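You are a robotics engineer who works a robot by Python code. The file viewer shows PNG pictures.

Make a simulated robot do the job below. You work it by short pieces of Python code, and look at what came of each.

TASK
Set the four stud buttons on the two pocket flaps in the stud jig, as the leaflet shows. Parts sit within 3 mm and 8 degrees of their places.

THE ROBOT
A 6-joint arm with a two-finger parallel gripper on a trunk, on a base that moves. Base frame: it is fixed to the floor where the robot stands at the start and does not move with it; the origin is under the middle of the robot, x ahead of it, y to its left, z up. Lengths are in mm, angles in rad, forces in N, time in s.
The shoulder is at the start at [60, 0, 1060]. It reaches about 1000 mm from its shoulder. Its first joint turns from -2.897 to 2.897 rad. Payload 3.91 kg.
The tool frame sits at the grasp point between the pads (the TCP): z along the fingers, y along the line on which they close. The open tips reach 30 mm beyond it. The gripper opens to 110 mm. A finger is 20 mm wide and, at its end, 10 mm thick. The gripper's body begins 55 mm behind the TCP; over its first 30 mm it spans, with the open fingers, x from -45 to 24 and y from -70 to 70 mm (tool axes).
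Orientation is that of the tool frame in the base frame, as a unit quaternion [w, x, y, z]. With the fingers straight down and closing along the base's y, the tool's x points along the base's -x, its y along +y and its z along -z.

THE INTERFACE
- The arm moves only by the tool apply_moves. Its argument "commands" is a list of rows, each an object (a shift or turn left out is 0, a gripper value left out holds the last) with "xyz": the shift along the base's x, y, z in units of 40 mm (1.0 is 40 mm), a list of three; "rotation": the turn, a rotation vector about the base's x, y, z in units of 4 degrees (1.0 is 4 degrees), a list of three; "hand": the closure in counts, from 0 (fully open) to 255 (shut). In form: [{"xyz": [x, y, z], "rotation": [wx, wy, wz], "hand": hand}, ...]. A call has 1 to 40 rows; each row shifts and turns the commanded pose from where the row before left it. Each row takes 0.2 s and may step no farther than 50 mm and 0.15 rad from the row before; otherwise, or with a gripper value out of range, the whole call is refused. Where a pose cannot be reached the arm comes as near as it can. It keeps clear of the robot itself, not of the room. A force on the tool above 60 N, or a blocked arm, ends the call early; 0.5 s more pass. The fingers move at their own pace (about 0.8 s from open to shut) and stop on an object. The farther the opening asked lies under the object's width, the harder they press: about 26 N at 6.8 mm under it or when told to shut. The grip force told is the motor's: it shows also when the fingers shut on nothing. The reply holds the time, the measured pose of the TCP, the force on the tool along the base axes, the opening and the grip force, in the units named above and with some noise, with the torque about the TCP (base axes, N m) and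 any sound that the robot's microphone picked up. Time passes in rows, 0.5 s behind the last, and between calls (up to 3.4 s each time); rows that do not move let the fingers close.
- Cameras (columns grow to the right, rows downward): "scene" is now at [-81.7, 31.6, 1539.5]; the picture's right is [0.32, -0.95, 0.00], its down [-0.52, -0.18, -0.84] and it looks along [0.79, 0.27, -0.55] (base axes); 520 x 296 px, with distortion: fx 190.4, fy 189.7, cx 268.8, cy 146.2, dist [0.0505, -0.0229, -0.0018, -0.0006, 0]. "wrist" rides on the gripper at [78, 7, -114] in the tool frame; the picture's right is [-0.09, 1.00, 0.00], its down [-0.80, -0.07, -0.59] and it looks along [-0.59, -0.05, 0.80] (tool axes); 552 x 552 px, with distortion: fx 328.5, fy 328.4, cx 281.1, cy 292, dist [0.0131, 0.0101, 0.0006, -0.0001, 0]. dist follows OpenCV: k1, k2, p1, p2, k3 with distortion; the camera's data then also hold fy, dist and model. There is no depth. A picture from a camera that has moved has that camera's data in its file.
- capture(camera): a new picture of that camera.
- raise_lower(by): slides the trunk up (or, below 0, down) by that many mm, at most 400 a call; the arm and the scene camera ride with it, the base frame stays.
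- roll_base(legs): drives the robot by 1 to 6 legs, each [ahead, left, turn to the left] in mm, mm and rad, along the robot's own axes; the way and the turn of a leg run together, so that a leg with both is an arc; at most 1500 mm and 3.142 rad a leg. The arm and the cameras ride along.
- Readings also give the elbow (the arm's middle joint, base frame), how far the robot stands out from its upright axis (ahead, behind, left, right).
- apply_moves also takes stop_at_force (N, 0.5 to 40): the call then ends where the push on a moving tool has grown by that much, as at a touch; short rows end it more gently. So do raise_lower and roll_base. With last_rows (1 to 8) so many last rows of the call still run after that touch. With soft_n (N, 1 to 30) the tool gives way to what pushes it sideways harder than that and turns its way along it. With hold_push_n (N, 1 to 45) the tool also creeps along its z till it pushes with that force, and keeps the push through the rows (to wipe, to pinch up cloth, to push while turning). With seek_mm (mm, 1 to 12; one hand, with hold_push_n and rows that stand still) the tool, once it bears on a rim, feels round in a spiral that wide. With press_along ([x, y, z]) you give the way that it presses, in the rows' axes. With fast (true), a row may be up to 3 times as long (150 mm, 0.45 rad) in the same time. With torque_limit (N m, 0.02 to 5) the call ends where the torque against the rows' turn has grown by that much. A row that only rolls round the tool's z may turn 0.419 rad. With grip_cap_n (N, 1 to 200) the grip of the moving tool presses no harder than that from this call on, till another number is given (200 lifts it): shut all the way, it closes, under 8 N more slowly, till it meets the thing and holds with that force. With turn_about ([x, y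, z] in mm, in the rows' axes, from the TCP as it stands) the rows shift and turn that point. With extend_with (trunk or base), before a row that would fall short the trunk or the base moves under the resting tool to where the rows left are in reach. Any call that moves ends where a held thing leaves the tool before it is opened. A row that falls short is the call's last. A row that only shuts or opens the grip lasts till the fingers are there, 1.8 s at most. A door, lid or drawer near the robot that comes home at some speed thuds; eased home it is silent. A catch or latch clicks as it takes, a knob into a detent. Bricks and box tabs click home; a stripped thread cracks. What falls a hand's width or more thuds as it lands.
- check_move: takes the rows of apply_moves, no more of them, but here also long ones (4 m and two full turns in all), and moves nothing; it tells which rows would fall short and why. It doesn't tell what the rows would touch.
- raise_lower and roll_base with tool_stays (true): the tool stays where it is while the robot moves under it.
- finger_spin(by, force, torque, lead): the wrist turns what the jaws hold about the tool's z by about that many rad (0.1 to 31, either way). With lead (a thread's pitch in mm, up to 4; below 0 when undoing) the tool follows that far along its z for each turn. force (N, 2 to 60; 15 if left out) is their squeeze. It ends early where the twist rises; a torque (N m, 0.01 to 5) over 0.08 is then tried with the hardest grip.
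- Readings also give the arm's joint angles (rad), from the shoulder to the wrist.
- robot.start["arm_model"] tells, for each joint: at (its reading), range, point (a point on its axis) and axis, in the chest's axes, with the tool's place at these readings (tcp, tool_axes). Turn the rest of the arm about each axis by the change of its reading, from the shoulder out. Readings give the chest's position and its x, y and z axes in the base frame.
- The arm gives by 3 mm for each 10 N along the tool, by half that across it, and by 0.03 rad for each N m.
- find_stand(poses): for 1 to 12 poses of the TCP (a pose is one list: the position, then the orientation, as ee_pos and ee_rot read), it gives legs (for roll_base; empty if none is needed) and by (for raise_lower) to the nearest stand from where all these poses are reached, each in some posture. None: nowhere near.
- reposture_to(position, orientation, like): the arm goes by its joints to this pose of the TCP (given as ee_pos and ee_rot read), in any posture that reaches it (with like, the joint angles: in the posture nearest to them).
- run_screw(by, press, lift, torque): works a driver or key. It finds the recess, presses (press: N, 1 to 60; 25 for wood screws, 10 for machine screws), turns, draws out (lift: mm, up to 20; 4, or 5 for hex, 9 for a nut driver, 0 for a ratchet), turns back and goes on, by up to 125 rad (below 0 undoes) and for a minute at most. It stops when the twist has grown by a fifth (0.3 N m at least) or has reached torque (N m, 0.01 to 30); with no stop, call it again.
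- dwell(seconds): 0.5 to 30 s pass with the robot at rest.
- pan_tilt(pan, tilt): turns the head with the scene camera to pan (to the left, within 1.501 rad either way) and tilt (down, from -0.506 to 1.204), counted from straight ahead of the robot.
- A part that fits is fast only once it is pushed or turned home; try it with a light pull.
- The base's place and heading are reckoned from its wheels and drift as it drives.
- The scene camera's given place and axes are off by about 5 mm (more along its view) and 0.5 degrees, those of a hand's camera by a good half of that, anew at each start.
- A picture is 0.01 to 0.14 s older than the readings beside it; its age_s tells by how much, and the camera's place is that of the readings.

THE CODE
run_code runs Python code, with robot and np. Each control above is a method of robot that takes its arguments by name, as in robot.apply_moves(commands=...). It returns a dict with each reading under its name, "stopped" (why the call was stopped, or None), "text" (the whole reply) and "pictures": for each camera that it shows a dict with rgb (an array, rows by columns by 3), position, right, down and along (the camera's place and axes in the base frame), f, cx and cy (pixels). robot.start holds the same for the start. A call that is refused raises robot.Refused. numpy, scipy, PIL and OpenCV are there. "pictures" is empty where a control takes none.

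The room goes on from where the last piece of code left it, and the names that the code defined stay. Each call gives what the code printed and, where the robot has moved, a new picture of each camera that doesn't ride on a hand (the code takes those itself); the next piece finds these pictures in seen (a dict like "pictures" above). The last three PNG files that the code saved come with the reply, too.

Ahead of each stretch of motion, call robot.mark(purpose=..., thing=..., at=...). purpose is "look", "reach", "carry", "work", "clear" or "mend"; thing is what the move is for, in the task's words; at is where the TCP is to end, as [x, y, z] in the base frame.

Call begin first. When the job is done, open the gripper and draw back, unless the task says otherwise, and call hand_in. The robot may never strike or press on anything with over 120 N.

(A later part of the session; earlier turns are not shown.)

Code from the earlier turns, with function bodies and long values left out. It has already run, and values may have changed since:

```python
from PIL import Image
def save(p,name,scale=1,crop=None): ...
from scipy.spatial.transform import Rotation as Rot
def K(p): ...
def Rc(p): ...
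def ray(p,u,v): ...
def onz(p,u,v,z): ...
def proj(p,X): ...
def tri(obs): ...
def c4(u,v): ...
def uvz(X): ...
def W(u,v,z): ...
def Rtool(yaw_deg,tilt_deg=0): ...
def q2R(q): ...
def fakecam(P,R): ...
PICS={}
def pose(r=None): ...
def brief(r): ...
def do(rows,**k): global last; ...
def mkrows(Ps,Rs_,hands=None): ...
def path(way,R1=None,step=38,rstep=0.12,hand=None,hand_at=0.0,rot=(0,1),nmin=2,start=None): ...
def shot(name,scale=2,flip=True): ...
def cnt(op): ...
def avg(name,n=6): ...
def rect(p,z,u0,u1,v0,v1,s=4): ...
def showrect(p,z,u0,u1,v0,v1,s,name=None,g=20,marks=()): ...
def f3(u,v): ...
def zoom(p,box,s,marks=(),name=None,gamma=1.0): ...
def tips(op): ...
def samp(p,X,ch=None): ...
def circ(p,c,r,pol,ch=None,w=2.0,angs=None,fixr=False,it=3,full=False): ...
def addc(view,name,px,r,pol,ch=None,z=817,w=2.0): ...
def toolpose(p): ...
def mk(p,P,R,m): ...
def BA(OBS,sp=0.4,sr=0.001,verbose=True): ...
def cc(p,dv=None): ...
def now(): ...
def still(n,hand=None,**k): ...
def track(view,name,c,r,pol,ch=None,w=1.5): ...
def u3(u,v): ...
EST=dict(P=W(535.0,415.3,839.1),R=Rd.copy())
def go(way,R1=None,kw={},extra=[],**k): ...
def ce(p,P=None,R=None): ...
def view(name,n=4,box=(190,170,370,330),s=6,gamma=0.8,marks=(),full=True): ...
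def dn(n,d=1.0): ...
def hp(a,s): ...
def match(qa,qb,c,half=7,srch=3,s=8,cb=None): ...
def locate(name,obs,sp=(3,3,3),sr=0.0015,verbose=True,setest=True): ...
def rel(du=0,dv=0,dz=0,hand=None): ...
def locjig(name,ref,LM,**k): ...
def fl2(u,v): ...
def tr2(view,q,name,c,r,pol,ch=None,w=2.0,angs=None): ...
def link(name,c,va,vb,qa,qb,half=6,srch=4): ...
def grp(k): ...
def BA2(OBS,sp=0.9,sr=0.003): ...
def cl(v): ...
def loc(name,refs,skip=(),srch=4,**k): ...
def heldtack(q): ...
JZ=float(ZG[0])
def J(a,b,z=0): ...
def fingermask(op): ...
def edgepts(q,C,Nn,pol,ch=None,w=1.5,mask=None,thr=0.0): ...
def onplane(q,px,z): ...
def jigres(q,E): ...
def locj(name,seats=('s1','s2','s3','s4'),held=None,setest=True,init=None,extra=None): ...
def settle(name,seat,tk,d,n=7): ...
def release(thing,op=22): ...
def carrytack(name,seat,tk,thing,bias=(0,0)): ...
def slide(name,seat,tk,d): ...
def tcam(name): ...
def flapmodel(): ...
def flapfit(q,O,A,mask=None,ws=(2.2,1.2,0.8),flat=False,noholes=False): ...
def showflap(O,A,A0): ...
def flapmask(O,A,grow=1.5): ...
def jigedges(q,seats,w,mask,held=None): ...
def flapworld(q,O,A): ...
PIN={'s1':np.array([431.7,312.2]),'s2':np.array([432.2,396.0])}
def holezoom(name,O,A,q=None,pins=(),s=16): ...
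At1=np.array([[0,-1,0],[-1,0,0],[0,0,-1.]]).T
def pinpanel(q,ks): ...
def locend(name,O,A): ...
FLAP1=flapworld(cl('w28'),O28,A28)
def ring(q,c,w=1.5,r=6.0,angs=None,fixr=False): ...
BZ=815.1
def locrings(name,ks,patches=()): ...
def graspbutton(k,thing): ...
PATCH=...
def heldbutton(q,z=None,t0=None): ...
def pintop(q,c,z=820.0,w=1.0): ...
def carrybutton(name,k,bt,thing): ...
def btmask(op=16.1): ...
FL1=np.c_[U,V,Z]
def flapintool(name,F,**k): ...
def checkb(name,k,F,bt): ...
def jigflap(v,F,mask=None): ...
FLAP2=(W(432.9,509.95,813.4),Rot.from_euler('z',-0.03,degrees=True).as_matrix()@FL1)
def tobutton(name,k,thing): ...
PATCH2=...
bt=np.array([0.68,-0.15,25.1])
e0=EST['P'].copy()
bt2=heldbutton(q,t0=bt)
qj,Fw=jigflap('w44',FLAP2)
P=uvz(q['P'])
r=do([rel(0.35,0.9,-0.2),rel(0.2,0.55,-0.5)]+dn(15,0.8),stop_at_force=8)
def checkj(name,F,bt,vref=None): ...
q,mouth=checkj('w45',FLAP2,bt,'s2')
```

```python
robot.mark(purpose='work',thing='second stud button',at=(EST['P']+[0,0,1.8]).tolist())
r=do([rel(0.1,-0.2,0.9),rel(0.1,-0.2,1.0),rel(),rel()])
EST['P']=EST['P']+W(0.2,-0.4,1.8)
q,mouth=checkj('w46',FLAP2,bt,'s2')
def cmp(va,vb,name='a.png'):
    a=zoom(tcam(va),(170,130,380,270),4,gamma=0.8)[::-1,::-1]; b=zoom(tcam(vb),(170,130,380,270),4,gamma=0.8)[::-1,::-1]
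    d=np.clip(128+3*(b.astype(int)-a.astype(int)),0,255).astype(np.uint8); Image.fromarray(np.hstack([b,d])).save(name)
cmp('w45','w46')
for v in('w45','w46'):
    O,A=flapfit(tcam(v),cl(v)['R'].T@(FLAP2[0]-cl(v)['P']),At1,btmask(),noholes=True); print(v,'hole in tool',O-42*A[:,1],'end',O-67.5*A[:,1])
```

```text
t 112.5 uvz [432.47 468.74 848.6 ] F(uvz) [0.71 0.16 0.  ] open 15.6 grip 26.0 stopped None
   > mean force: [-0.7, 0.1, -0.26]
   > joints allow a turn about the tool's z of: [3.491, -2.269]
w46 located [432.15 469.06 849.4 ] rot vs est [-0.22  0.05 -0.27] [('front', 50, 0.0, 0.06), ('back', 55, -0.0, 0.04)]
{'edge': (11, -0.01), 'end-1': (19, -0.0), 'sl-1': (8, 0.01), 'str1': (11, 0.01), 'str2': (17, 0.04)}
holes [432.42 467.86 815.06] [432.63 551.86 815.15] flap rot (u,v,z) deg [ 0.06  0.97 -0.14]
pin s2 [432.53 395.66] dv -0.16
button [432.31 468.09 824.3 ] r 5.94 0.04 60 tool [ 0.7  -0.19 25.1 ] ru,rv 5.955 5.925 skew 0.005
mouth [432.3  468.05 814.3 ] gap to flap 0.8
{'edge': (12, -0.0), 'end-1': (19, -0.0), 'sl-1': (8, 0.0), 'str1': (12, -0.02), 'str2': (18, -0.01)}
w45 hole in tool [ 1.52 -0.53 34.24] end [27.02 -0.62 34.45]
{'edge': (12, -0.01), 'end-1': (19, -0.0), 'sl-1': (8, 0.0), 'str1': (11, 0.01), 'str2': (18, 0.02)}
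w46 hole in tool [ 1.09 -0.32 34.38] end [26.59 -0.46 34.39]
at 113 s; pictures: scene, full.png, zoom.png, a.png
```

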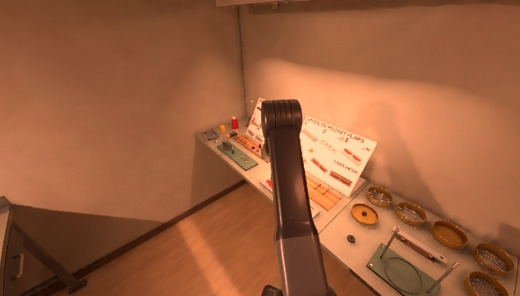

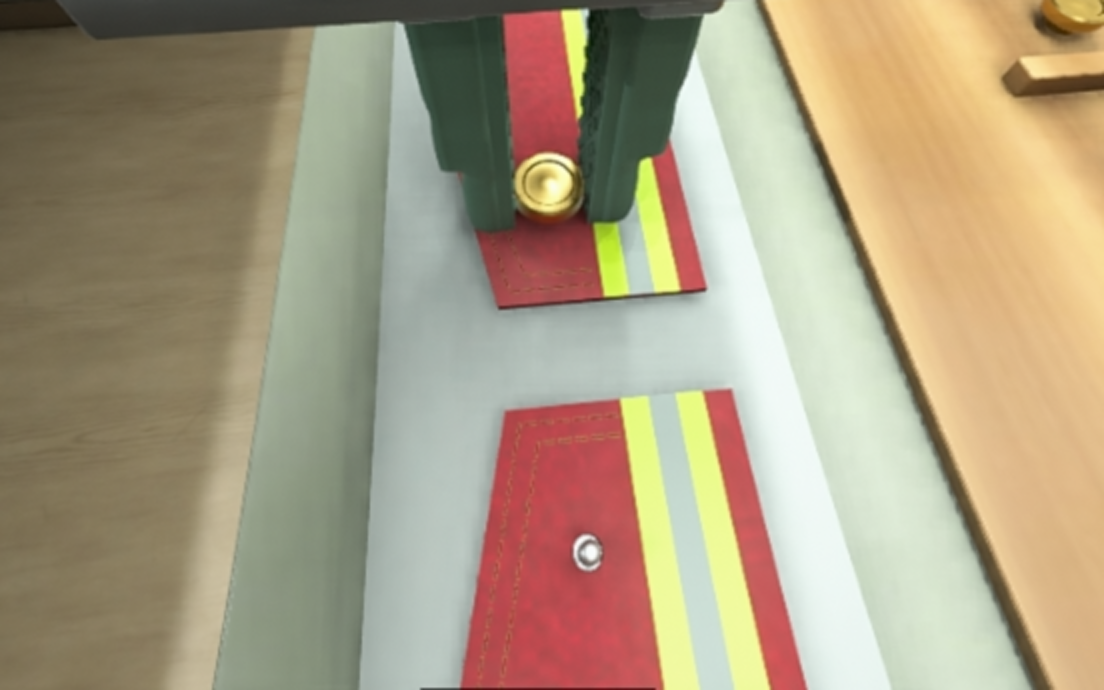

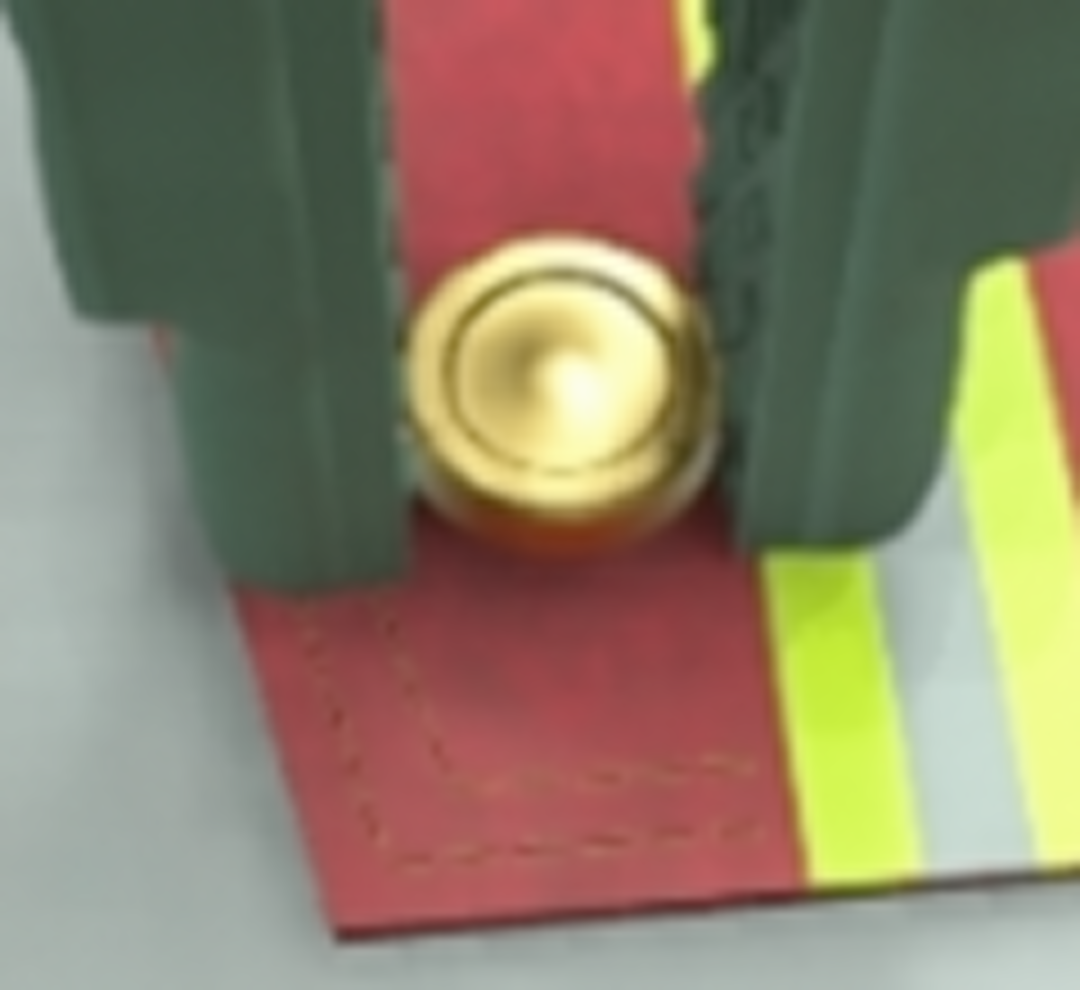

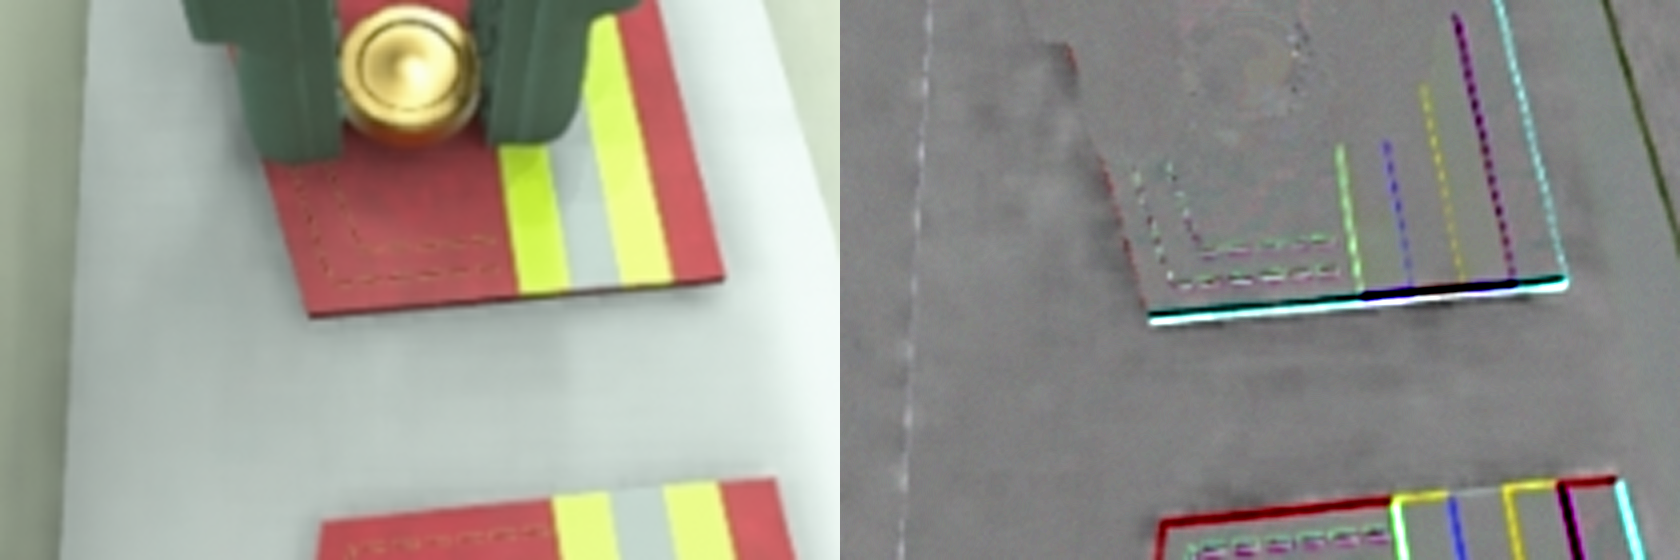

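```python
robot.mark(purpose='work',thing='second stud button',at=(EST['P']-[0,0,1.1]).tolist())
r=do([rel(-0.1,-0.1,-1.0),rel(0,0,-1.4),rel(0,0,-1.6),rel(0,0,-1.5),rel()])
robot.mark(purpose='clear',thing='second stud button',at=(EST['P']+[0,0,20]).tolist())
r=do([rel(0,0,2.2),rel(0,0,1.8),rel(),rel(hand=cnt(29))])
EST['P']=EST['P']+W(-0.1,-0.1,-1.3)
view('w47',box=(220,185,340,295),s=9,full=False); q,Fw=jigflap('w47',FLAP2); print('button',ring(q,(432.2,468,823.3),1.5),pintop(q,PIN['s2'],819.7))
```

```text
t 113.6 uvz [432.17 469.49 848.2 ] F(uvz) [-2.22 -0.32  8.9 ] open 15.6 grip 25.5 stopped None
   > joints allow a turn about the tool's z of: [3.491, -2.269]
t 114.9 uvz [432.28 469.09 846.4 ] F(uvz) [-0.35  0.84 -0.1 ] open 28.6 grip 0.0 stopped None
   > mean force: [0.14, 0.01, 0.74]
   > joints allow a turn about the tool's z of: [3.491, -2.269]
w47 located [431.62 469.27 847.18] rot vs est [-0.2  -0.03 -0.25] [('front', 43, -0.01, 0.06), ('back', 49, -0.0, 0.04)]
{'edge': (11, 0.0), 'end-1': (19, -0.0), 'sl-1': (7, -0.0), 'str1': (9, 0.0), 'str2': (35, -0.0)}
holes [432.23 467.85 814.44] [432.44 551.83 816.06] flap rot (u,v,z) deg [ 1.11  1.25 -0.13]
button (array([432.26, 468.24, 823.3 ]), np.float64(5.9454836571495715), np.float64(0.0028405736411456495), np.int64(60)) (array([432.51, 395.45]), np.float64(2.25))
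at 115 s; pictures: scene, zoom.png
```

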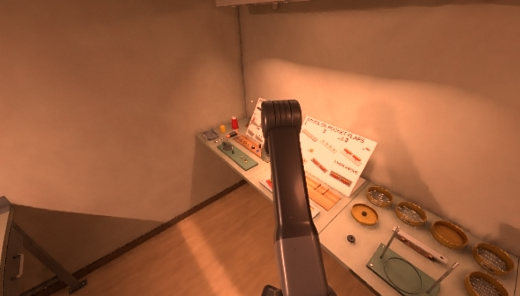

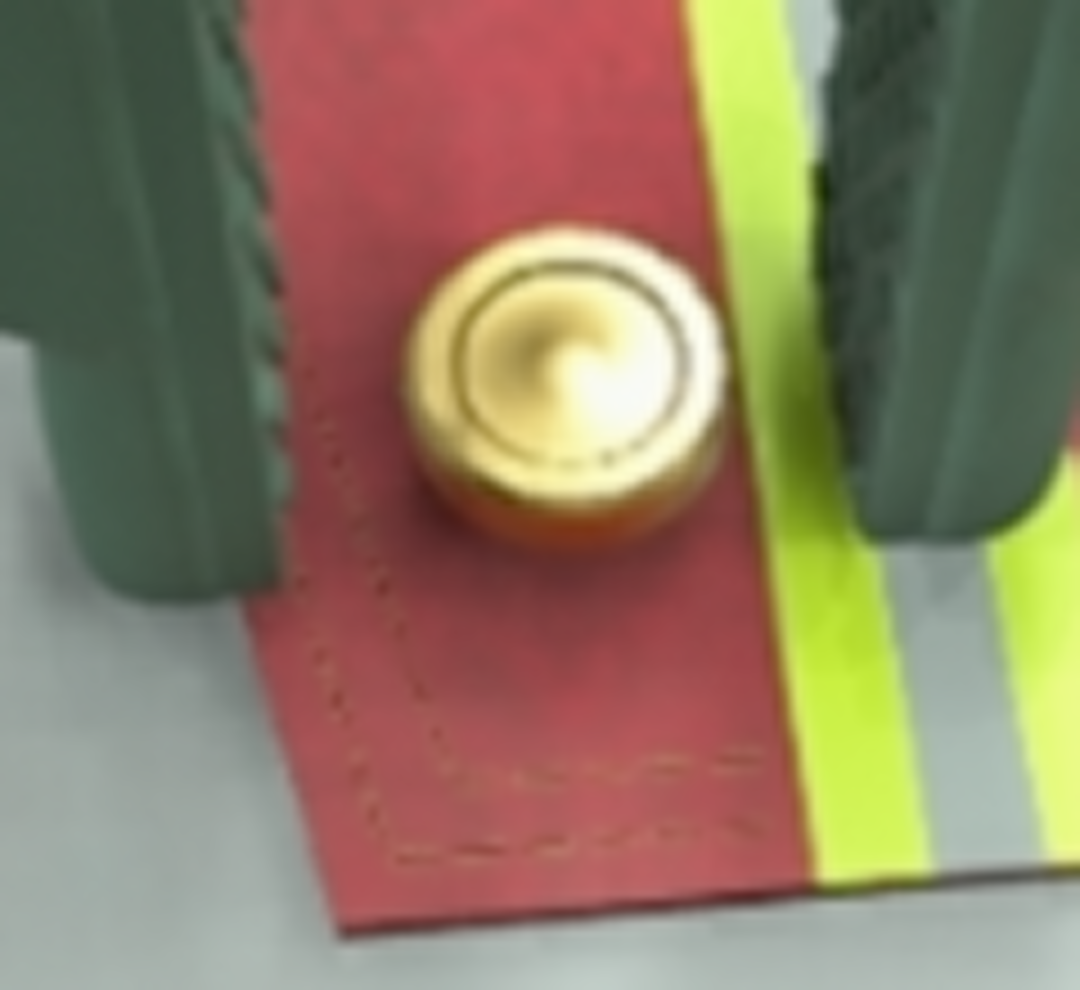

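```python
q=tobutton('w48','b2','third stud button')
e0=EST['P'].copy(); q=locrings('w48',('b2','b1'),PATCH2)
```

```text
t 116.7 uvz [599.95 519.73 860.  ] F(uvz) [-0.34  1.64 -0.5 ] open 28.6 grip 0.1 stopped None
   > joints allow a turn about the tool's z of: [3.665, -2.269]
   est [600.55 520.   857.  ] cam-TCP [600.95 518.09 859.43] rot err [-0.19  0.07 -0.26] 7 rows [1.0, 1.7, -0.003]
b2 [601.31 519.05 815.1 ] 0.06 60
b1 [597.87 466.36 815.1 ] 0.06 59
[571.3 549.6 815. ] [571.61 549.91 815.  ] 0.25
[571.3 542.  815. ] [571.73 542.39 815.  ] 0.11
[625.  549.6 815. ] None 0
[571.3 501.6 815. ] [572.94 500.6  815.  ] 0.88
[571.3 494.  815. ] [572.8 492.  815. ] 0.75
[625.  501.6 815. ] [625.51 500.84 815.  ] 0.89
located [599.82 519.41 860.05] shift [-0.93  0.36  1.84] rot(uvz) [-0.04  0.05 -0.07] res px [0.49 0.57 0.86 2.12 0.42]
at 117 s; pictures: scene, full.png, zoom.png
```

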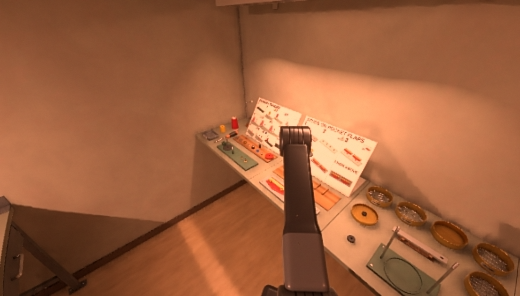

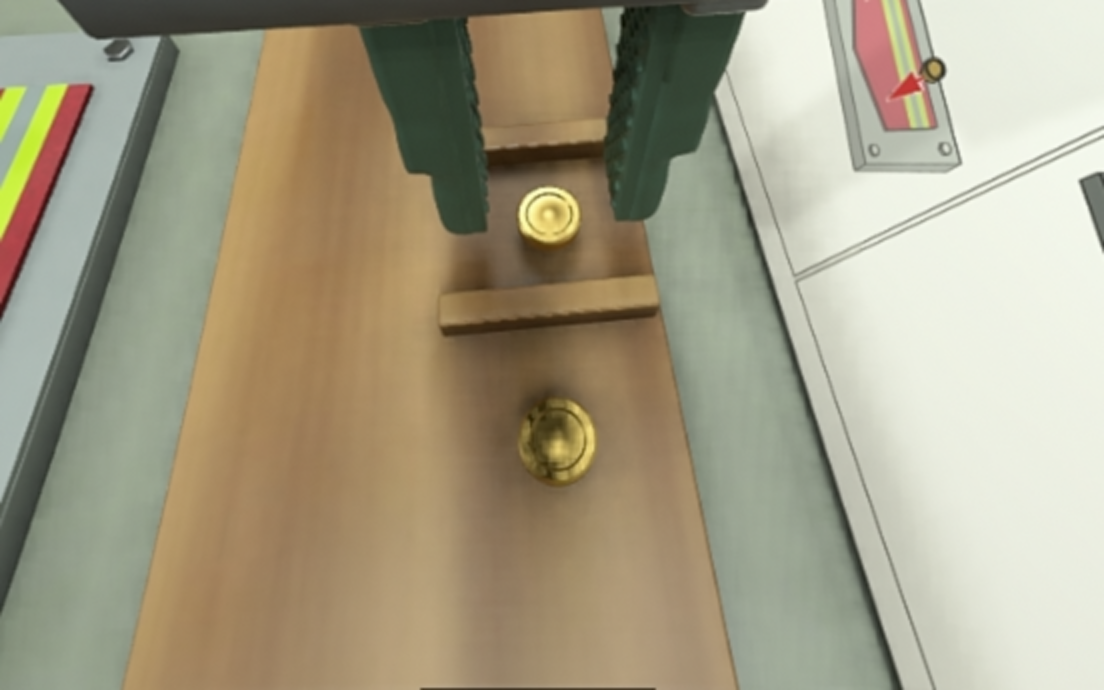

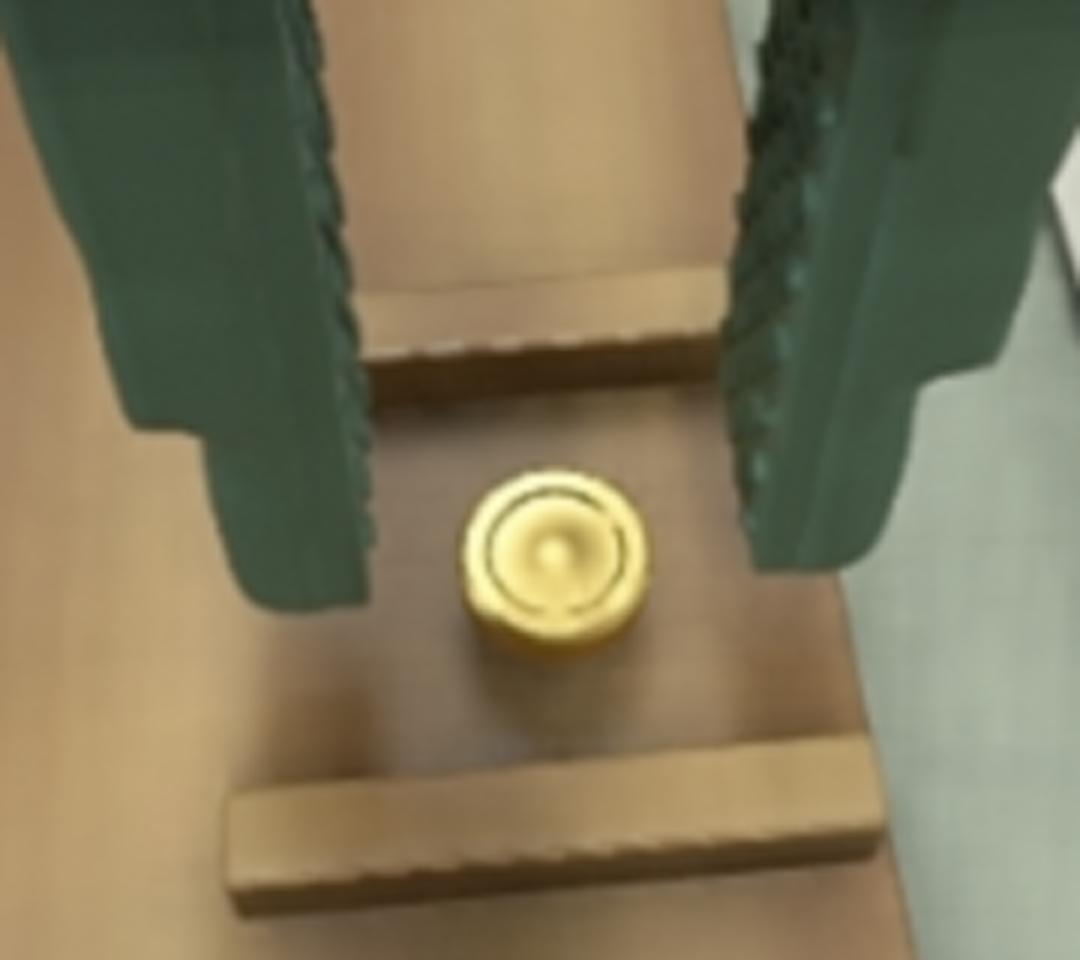

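```python
PICS['w48']['locP']=W(599.83,519.4,859.7)
EST['P']=0.7*W(599.83,519.4,859.7)+0.3*W(600.55,520,858.5)
graspbutton('b2','third stud button'); e0=EST['P'].copy()
view('w49',box=(230,195,330,285),s=11,full=False)
PATCH3=[((571.3,501.6,815),'w48'),((571.3,494,815),'w48'),((625,501.6,815),'w48'),((625,494,815),'w48'),((466.5,577.4,813.4),'w48')]
q=locrings('w49',('b1',),PATCH3); bt=heldbutton(q)
```

```text
t 118.8 uvz [601.16 519.82 839.2 ] F(uvz) [-0.34  0.61 -0.3 ] open 15.6 grip 25.8 stopped None
   > mean force: [0.12, -0.1, 0.29]
   > joints allow a turn about the tool's z of: [3.665, -2.269]
   est [600.55 520.   840.3 ] cam-TCP [602.07 519.59 839.98] rot err [-0.23  0.08 -0.22] 8 rows [1.0, 1.7, -0.003]
b1 [596.79 466.97 815.1 ] 0.06 59
[571.3 501.6 815. ] [570.51 501.53 815.  ] 0.75
[571.3 494.  815. ] [571.11 494.   815.  ] 0.96
[625.  501.6 815. ] [624.76 501.83 815.  ] 0.93
[625. 494. 815.] [624.74 493.96 815.  ] 0.96
[466.5 577.4 813.4] [465.58 577.77 813.4 ] 0.99
located [601.67 520.05 839.54] shift [ 0.36  0.25 -0.6 ] rot(uvz) [-0.02  0.   -0.02] res px [0.23 0.78 0.61 0.42 0.1  0.09]
button [601.82 520.6  815.1 ] r 5.93 0.05 60 tool [-0.62 -0.15 24.44] ru,rv 5.928 5.945 skew 0.012
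at 119 s; pictures: scene, zoom.png
```

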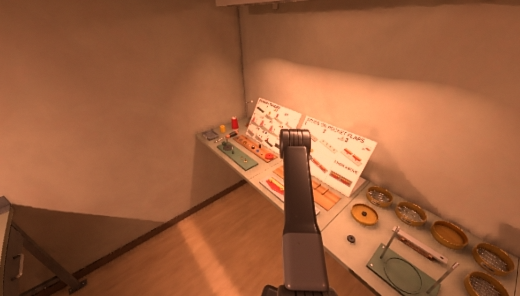

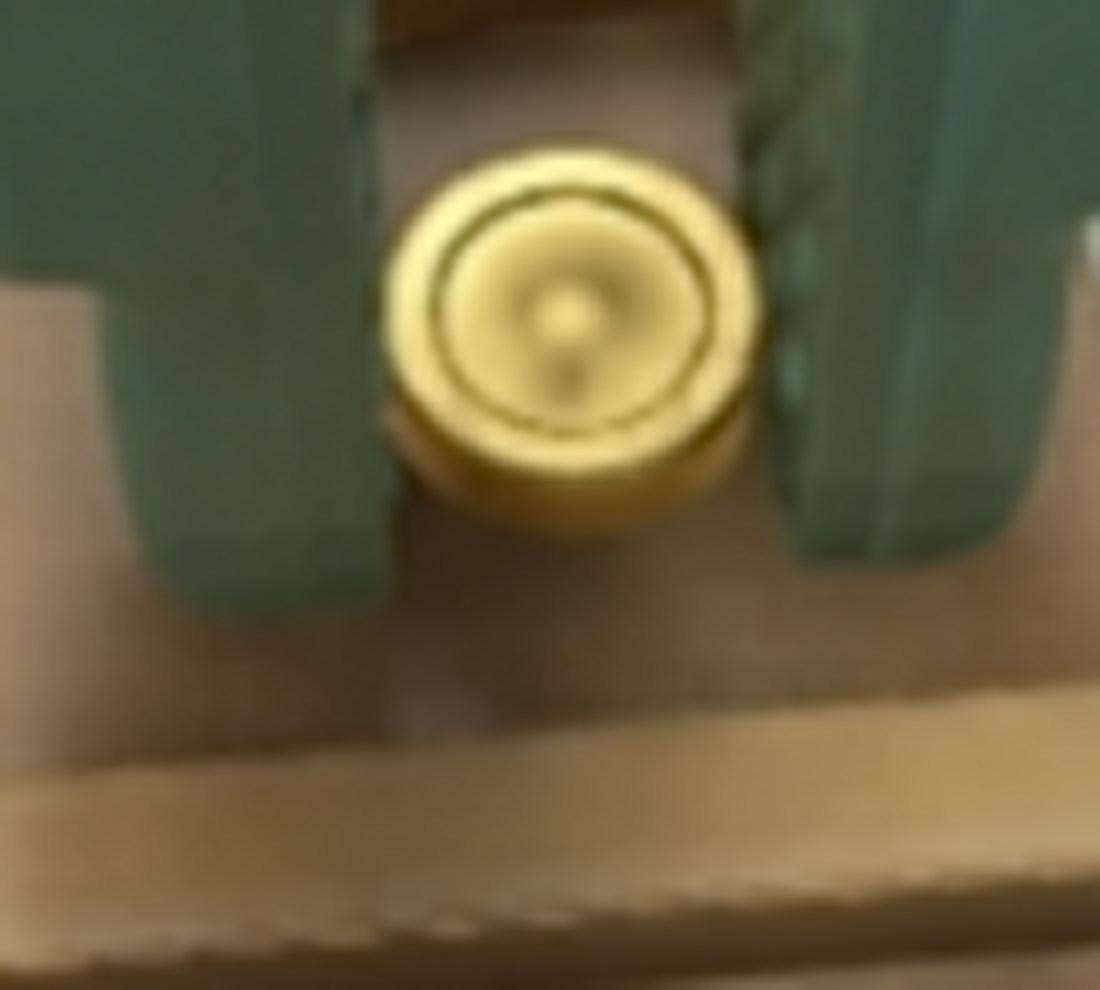

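```python
bt=np.array([-0.38,-0.13,24.0])
EST['P']=0.6*q['P']+0.4*e0
FLAP1=(W(432.3,353.6,813.4),Rot.from_euler('z',-0.18,degrees=True).as_matrix()@FL1)
carrybutton('w50','s2',bt,'third stud button'); e0=EST['P'].copy()
q=flapintool('w50',FLAP1); bt2=heldbutton(q,t0=bt)
mouth=uvz(q['P']+q['R']@(bt2+[0,0,10])); print('mouth',mouth,'pin-mouth',PIN['s2']-mouth[:2], 'dead reckoning off by',uvz(q['P']-e0))
print('s1 pin',pintop(q,PIN['s1'],819.7))
qj,Fw=jigflap('w50',FLAP1); print('s1 pin',pintop(qj,PIN['s1'],819.7),uvz(qj['P']+qj['R']@(bt2+[0,0,10])))
```

```text
t 121.3 uvz [431.18 394.96 855.6 ] F(uvz) [-0.61 -0.34  0.5 ] open 15.6 grip 26.3 stopped None
   > joints allow a turn about the tool's z of: [3.665, -2.269]
   est [432.32 395.12 856.8 ] cam-TCP [432.91 395.03 855.25] rot err [-0.18  0.07 -0.25] 10 rows [1.0, 1.7, -0.003]
{'edge': (48, 0.0), 'end1': (14, -0.0), 'sl-1': (23, 0.0), 'sl1': (17, -0.0), 'str1': (48, -0.0), 'str2': (43, 0.01)}
flap origin [40.73  0.03 42.86] rot (about a,b,up) deg [0.24 0.76 0.23]
located by flap [432.05 394.51 856.09] rot vs est [-0.25 -0.76 -0.21]
button [432.51 394.75 832.09] r 5.91 0.05 60 tool [-0.34 -0.14 24.  ] ru,rv 5.926 5.904 skew 0.023
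mouth [432.64 394.7  822.09] pin-mouth [-0.19  0.8 ] dead reckoning off by [-0.27 -0.61 -0.71]
s1 pin (array([432.05, 311.54]), np.float64(2.37))
w50 located [432.65 395.08 856.37] rot vs est [-0.14 -0.01 -0.18] [('front', 51, 0.0, 0.07), ('back', 55, 0.0, 0.05)]
{'edge': (48, 0.0), 'end1': (14, 0.01), 'sl-1': (23, -0.0), 'sl1': (17, -0.0), 'str1': (48, -0.0), 'str2': (43, 0.01)}
holes [432.24 312.25 813.54] [432.48 396.25 813.67] flap rot (u,v,z) deg [ 0.09  0.75 -0.16]
s1 pin (array([432.21, 312.17]), np.float64(2.45)) [432.8  395.33 822.37]
at 121 s; pictures: scene, full.png, zoom.png
```

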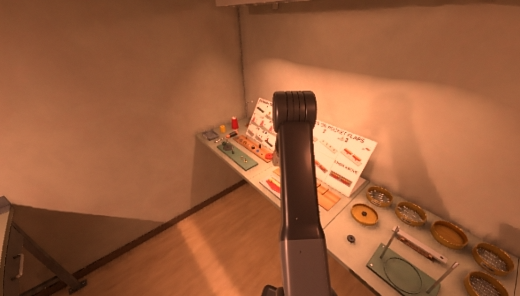

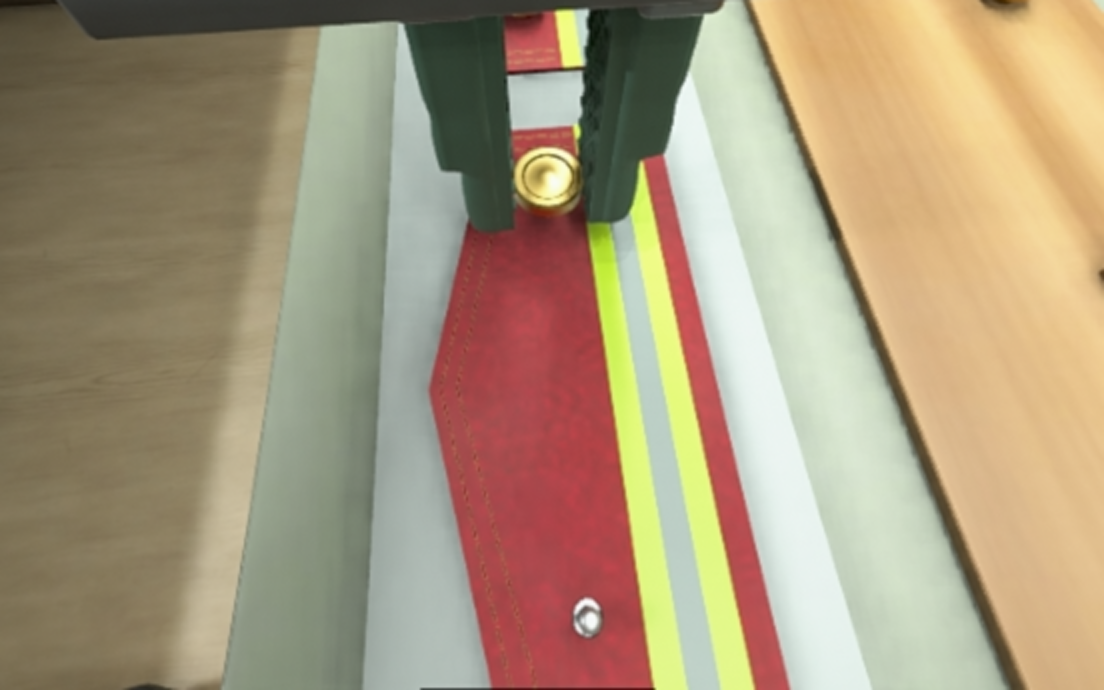

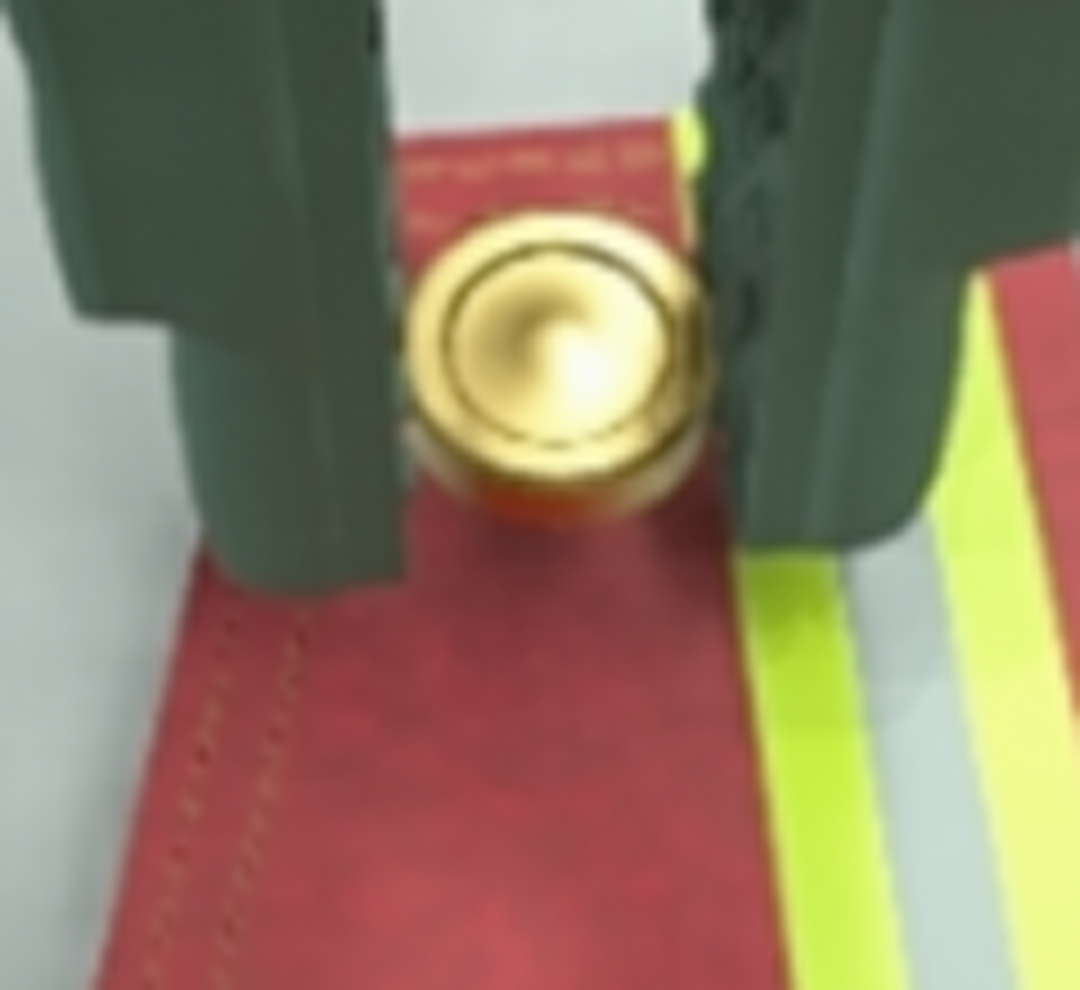

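```python
PIN['s1']=np.array([432.15,311.55])
P=uvz(q['P'])
r=do([rel(-0.2,0.35,-0.4),rel(-0.15,0.2,-0.7)]+dn(15,0.8),stop_at_force=9)
EST['P']=W(P[0]+0.2,P[1]+0.7,uvz(r['ee_pos'])[2])
q,mouth=checkj('w51',FLAP1,bt,'s1')
```

```text
t 125.2 uvz [432.46 396.36 846.7 ] F(uvz) [-0.55  0.38  2.  ] open 15.6 grip 26.4 stopped stopped in row 17: the force on the tool changed by as much as was asked; the commanded pose now lies on the row's line, as far along as the tool got
   > joints allow a turn about the tool's z of: [3.665, -2.269]
   > heard: snap
   > stopped in row 17: the force on the tool changed by as much as was asked; the commanded pose now lies on the row's line, as far along as the tool got
w51 located [432.47 395.25 847.73] rot vs est [-0.13 -0.02 -0.2 ] [('front', 50, 0.0, 0.05), ('back', 54, -0.0, 0.04)]
{'edge': (46, 0.0), 'end1': (14, -0.0), 'sl-1': (22, -0.0), 'sl1': (17, 0.0), 'str1': (46, 0.0), 'str2': (41, 0.0)}
holes [432.24 311.48 813.48] [432.31 395.47 813.68] flap rot (u,v,z) deg [ 0.14  0.66 -0.05]
pin s1 [432.26 311.33] dv 0.22
button [432.62 395.78 823.73] r 5.92 0.05 60 tool [-0.36 -0.14 24.  ] ru,rv 5.927 5.918 skew -0.003
mouth [432.62 395.76 813.73] gap to flap 0.23
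at 125 s; pictures: scene, full.png, zoom.png
```

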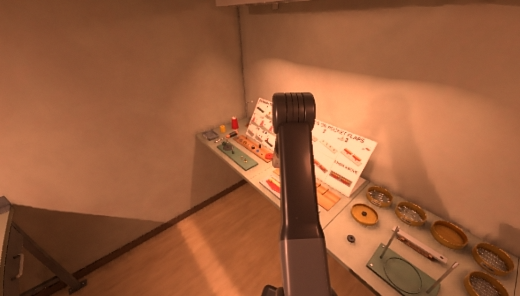

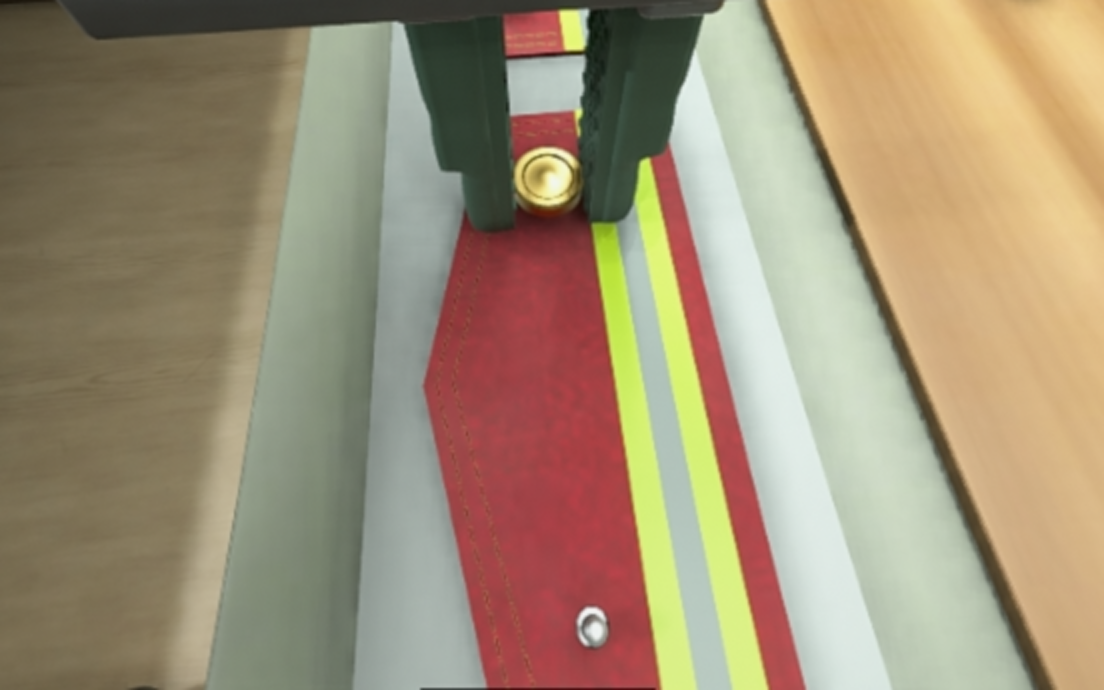

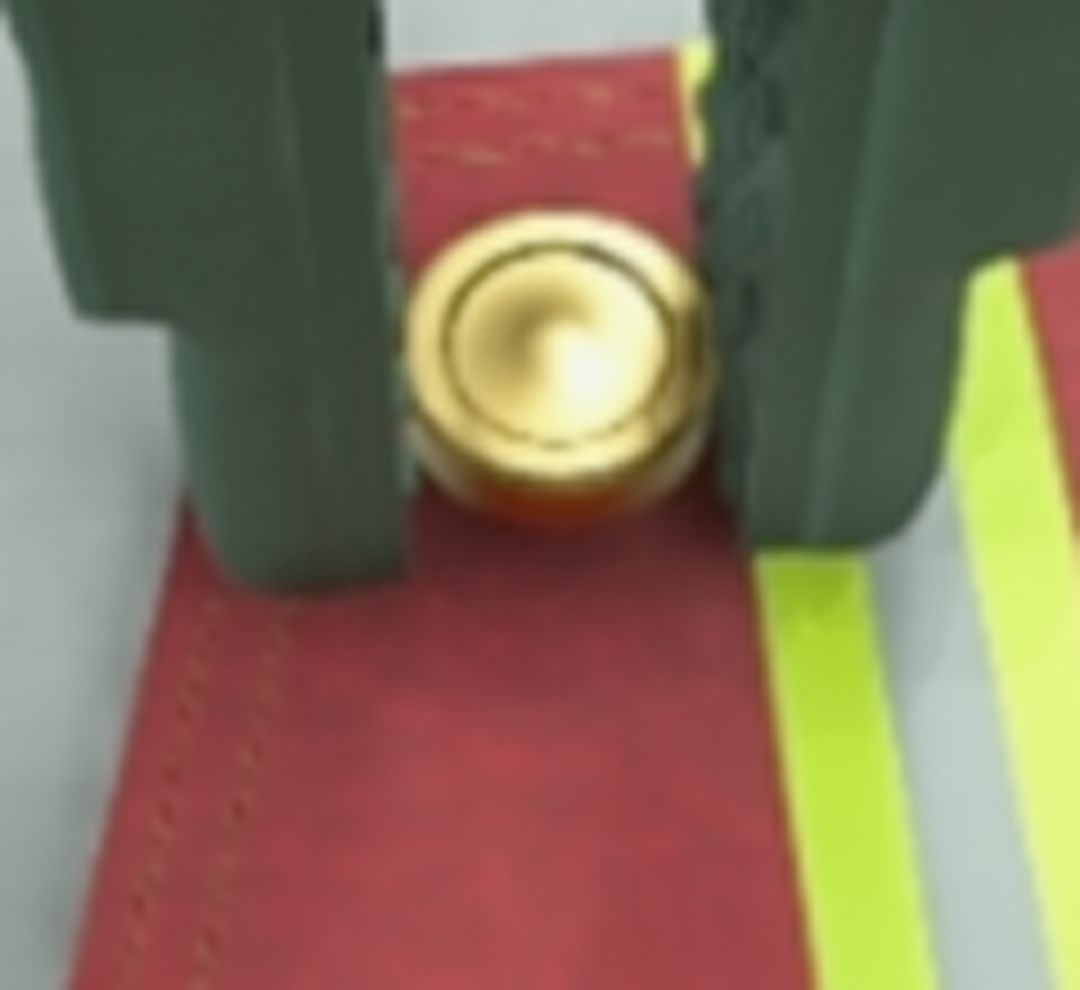

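```python
robot.mark(purpose='work',thing='third stud button',at=(EST['P']+[0,0,1.5]).tolist())
r=do([rel(-0.2,0.1,0.9),rel(-0.2,0.1,1.0),rel(),rel()])
EST['P']=EST['P']+W(-0.4,0.2,1.4)
q,mouth=checkj('w52',FLAP1,bt,'s1')
```

```text
t 126.0 uvz [431.1  394.69 849.5 ] F(uvz) [ 0.55 -0.38  0.1 ] open 15.6 grip 25.9 stopped None
   > mean force: [0.12, 0.0, -0.5]
   > joints allow a turn about the tool's z of: [3.665, -2.269]
w52 located [431.97 394.86 849.88] rot vs est [-0.16 -0.01 -0.18] [('front', 50, -0.0, 0.07), ('back', 56, 0.0, 0.04)]
{'edge': (46, 0.0), 'end1': (14, 0.0), 'sl-1': (23, 0.01), 'sl1': (17, 0.0), 'str1': (46, 0.0), 'str2': (41, -0.0)}
holes [432.11 311.09 814.11] [431.89 395.07 815.86] flap rot (u,v,z) deg [1.19 0.78 0.16]
pin s1 [431.15 309.99] dv 1.56
button [432.12 396.71 825.88] r 5.92 0.05 60 tool [-0.36 -0.14 24.  ] ru,rv 5.922 5.919 skew -0.006
mouth [432.12 396.68 815.88] gap to flap 2.38
at 126 s; pictures: scene, full.png, zoom.png
```

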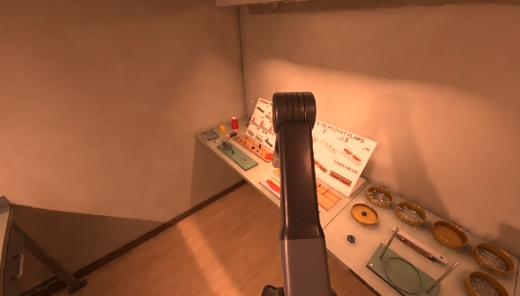

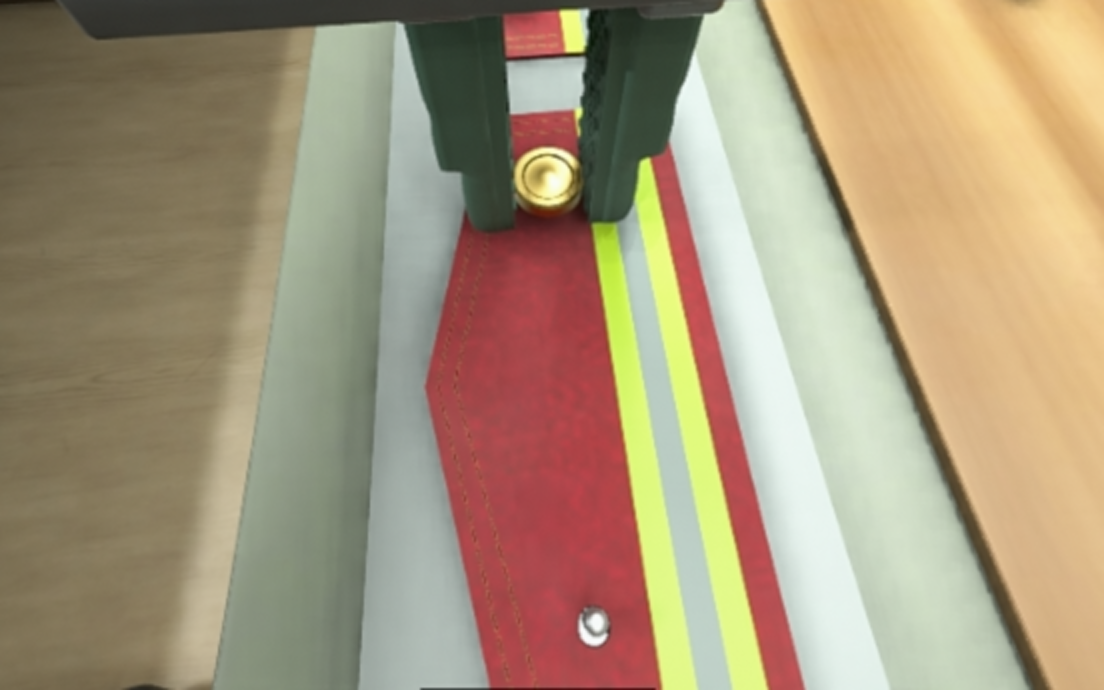

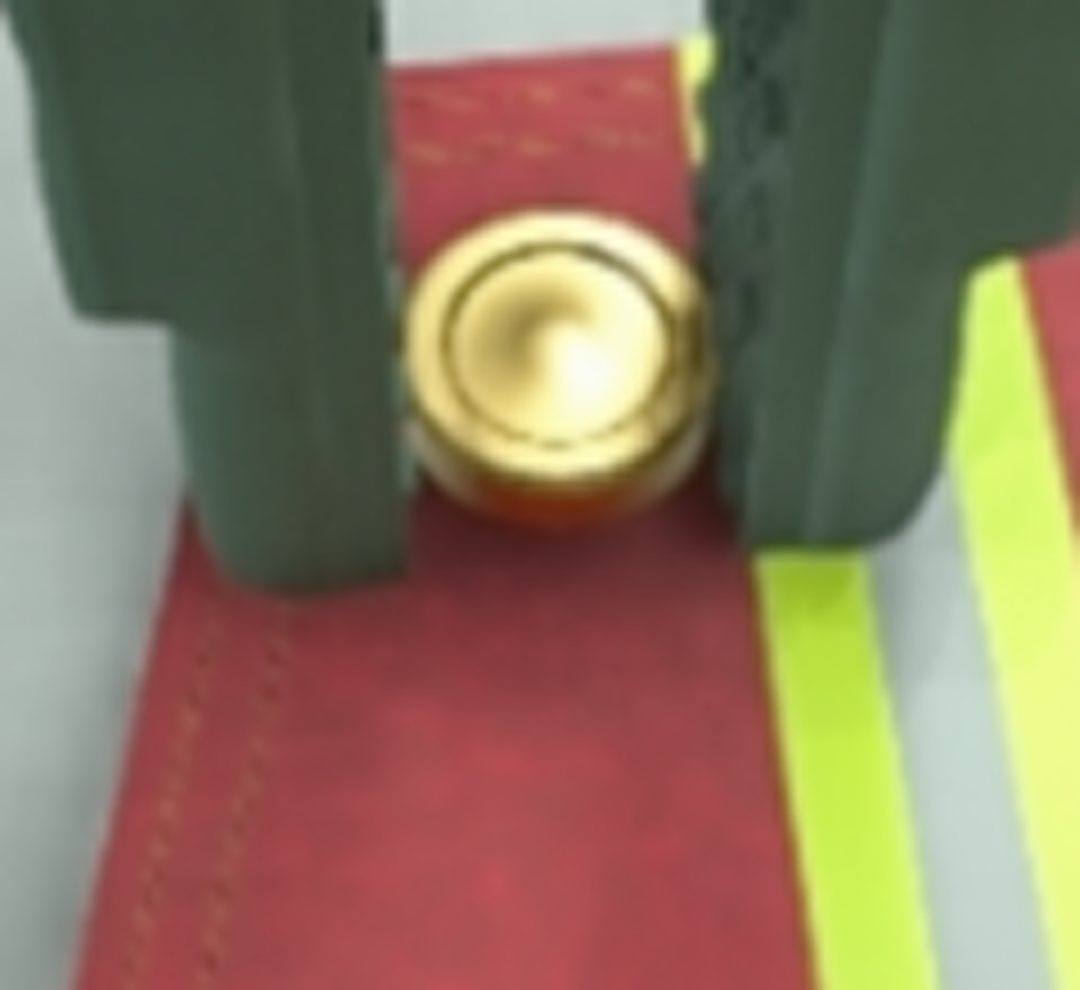

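```python
PICS['w52']['locP']=PICS['w52']['locP']-W(0,1.56,0)
for v in('w50','w51','w52'):
    qq=cl(v); a=np.arange(-6,5.1,0.5)
    px,_=edgepts(qq,np.c_[431+a,np.full(len(a),441.0),np.full(len(a),JZ)],np.tile([0,1.],(len(a),1)),-1,None,3,None,5)
    print(v,uvz(qq['P']),'foot of left flap',np.median(onplane(qq,px,JZ)[:,1]),len(px),'button',uvz(qq['P']+qq['R']@np.array([-0.36,-0.14,34])))
ims=[showrect(cl(v),819.7,427,437,306.5,316.5,50,g=1,marks=[(*PIN['s1'],1.2)]) for v in('w50','w51','w52')]
Image.fromarray(np.hstack(ims)).save('a.png')
```

```text
w50 [432.65 395.08 856.37] foot of left flap 443.7499999999999 23 button [432.8  395.35 822.37]
w51 [432.47 395.47 847.73] foot of left flap 443.34999999999997 23 button [432.62 395.76 813.73]
w52 [431.97 394.86 849.88] foot of left flap 443.69999999999993 23 button [432.12 395.12 815.88]
at 126 s; pictures: a.png
```

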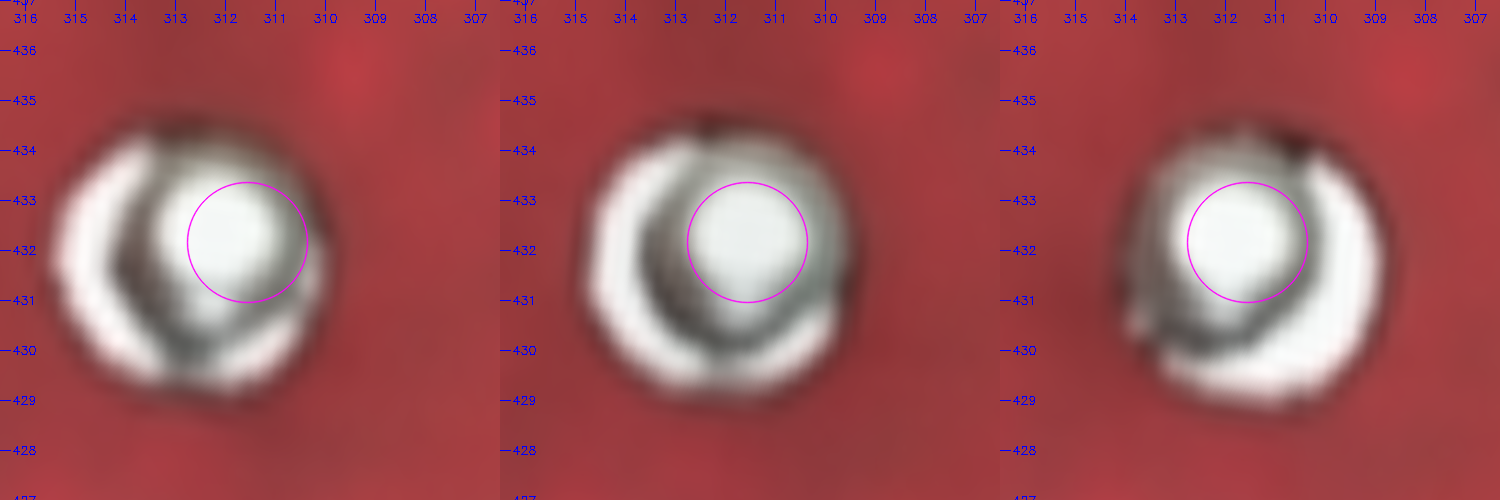

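```python
robot.mark(purpose='work',thing='third stud button',at=W(431.9,395.7,847.6).tolist())
r=do([rel(0,0.7,-0.1),rel(0,0.4,-0.4)]+dn(10,0.9),stop_at_force=12)
EST['P']=W(432,395.6,847.6)
view('w53',box=(220,185,340,295),s=9); q,Fw=jigflap('w53',FLAP1); b2=heldbutton(q,t0=bt)
showrect(q,819.7,427,437,306.5,316.5,50,'a.png',g=1,marks=[(*PIN['s1'],1.2)]); print(pintop(q,PIN['s1'],819.7))
```

```text
t 128.5 uvz [431.35 396.31 847.8 ] F(uvz) [0.48 0.38 2.  ] open 15.6 grip 26.1 stopped stopped in row 10: the force on the tool changed by as much as was asked; the commanded pose now lies on the row's line, as far along as the tool got
   > joints allow a turn about the tool's z of: [3.665, -2.269]
   > stopped in row 10: the force on the tool changed by as much as was asked; the commanded pose now lies on the row's line, as far along as the tool got
w53 located [432.08 395.75 847.56] rot vs est [-0.18 -0.07 -0.19] [('front', 49, -0.0, 0.06), ('back', 55, -0.0, 0.04)]
{'edge': (46, -0.0), 'end1': (14, -0.03), 'sl-1': (22, 0.01), 'sl1': (17, 0.01), 'str1': (46, 0.0), 'str2': (41, 0.0)}
holes [432.12 311.24 813.53] [431.84 395.24 813.62] flap rot (u,v,z) deg [0.06 0.58 0.2 ]
button [432.27 396.09 823.56] r 5.91 0.03 60 tool [-0.41 -0.16 24.  ] ru,rv 5.93 5.905 skew -0.013
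(array([431.74, 313.15]), np.float64(2.55))
at 128 s; pictures: scene, full.png, zoom.png, a.png
```

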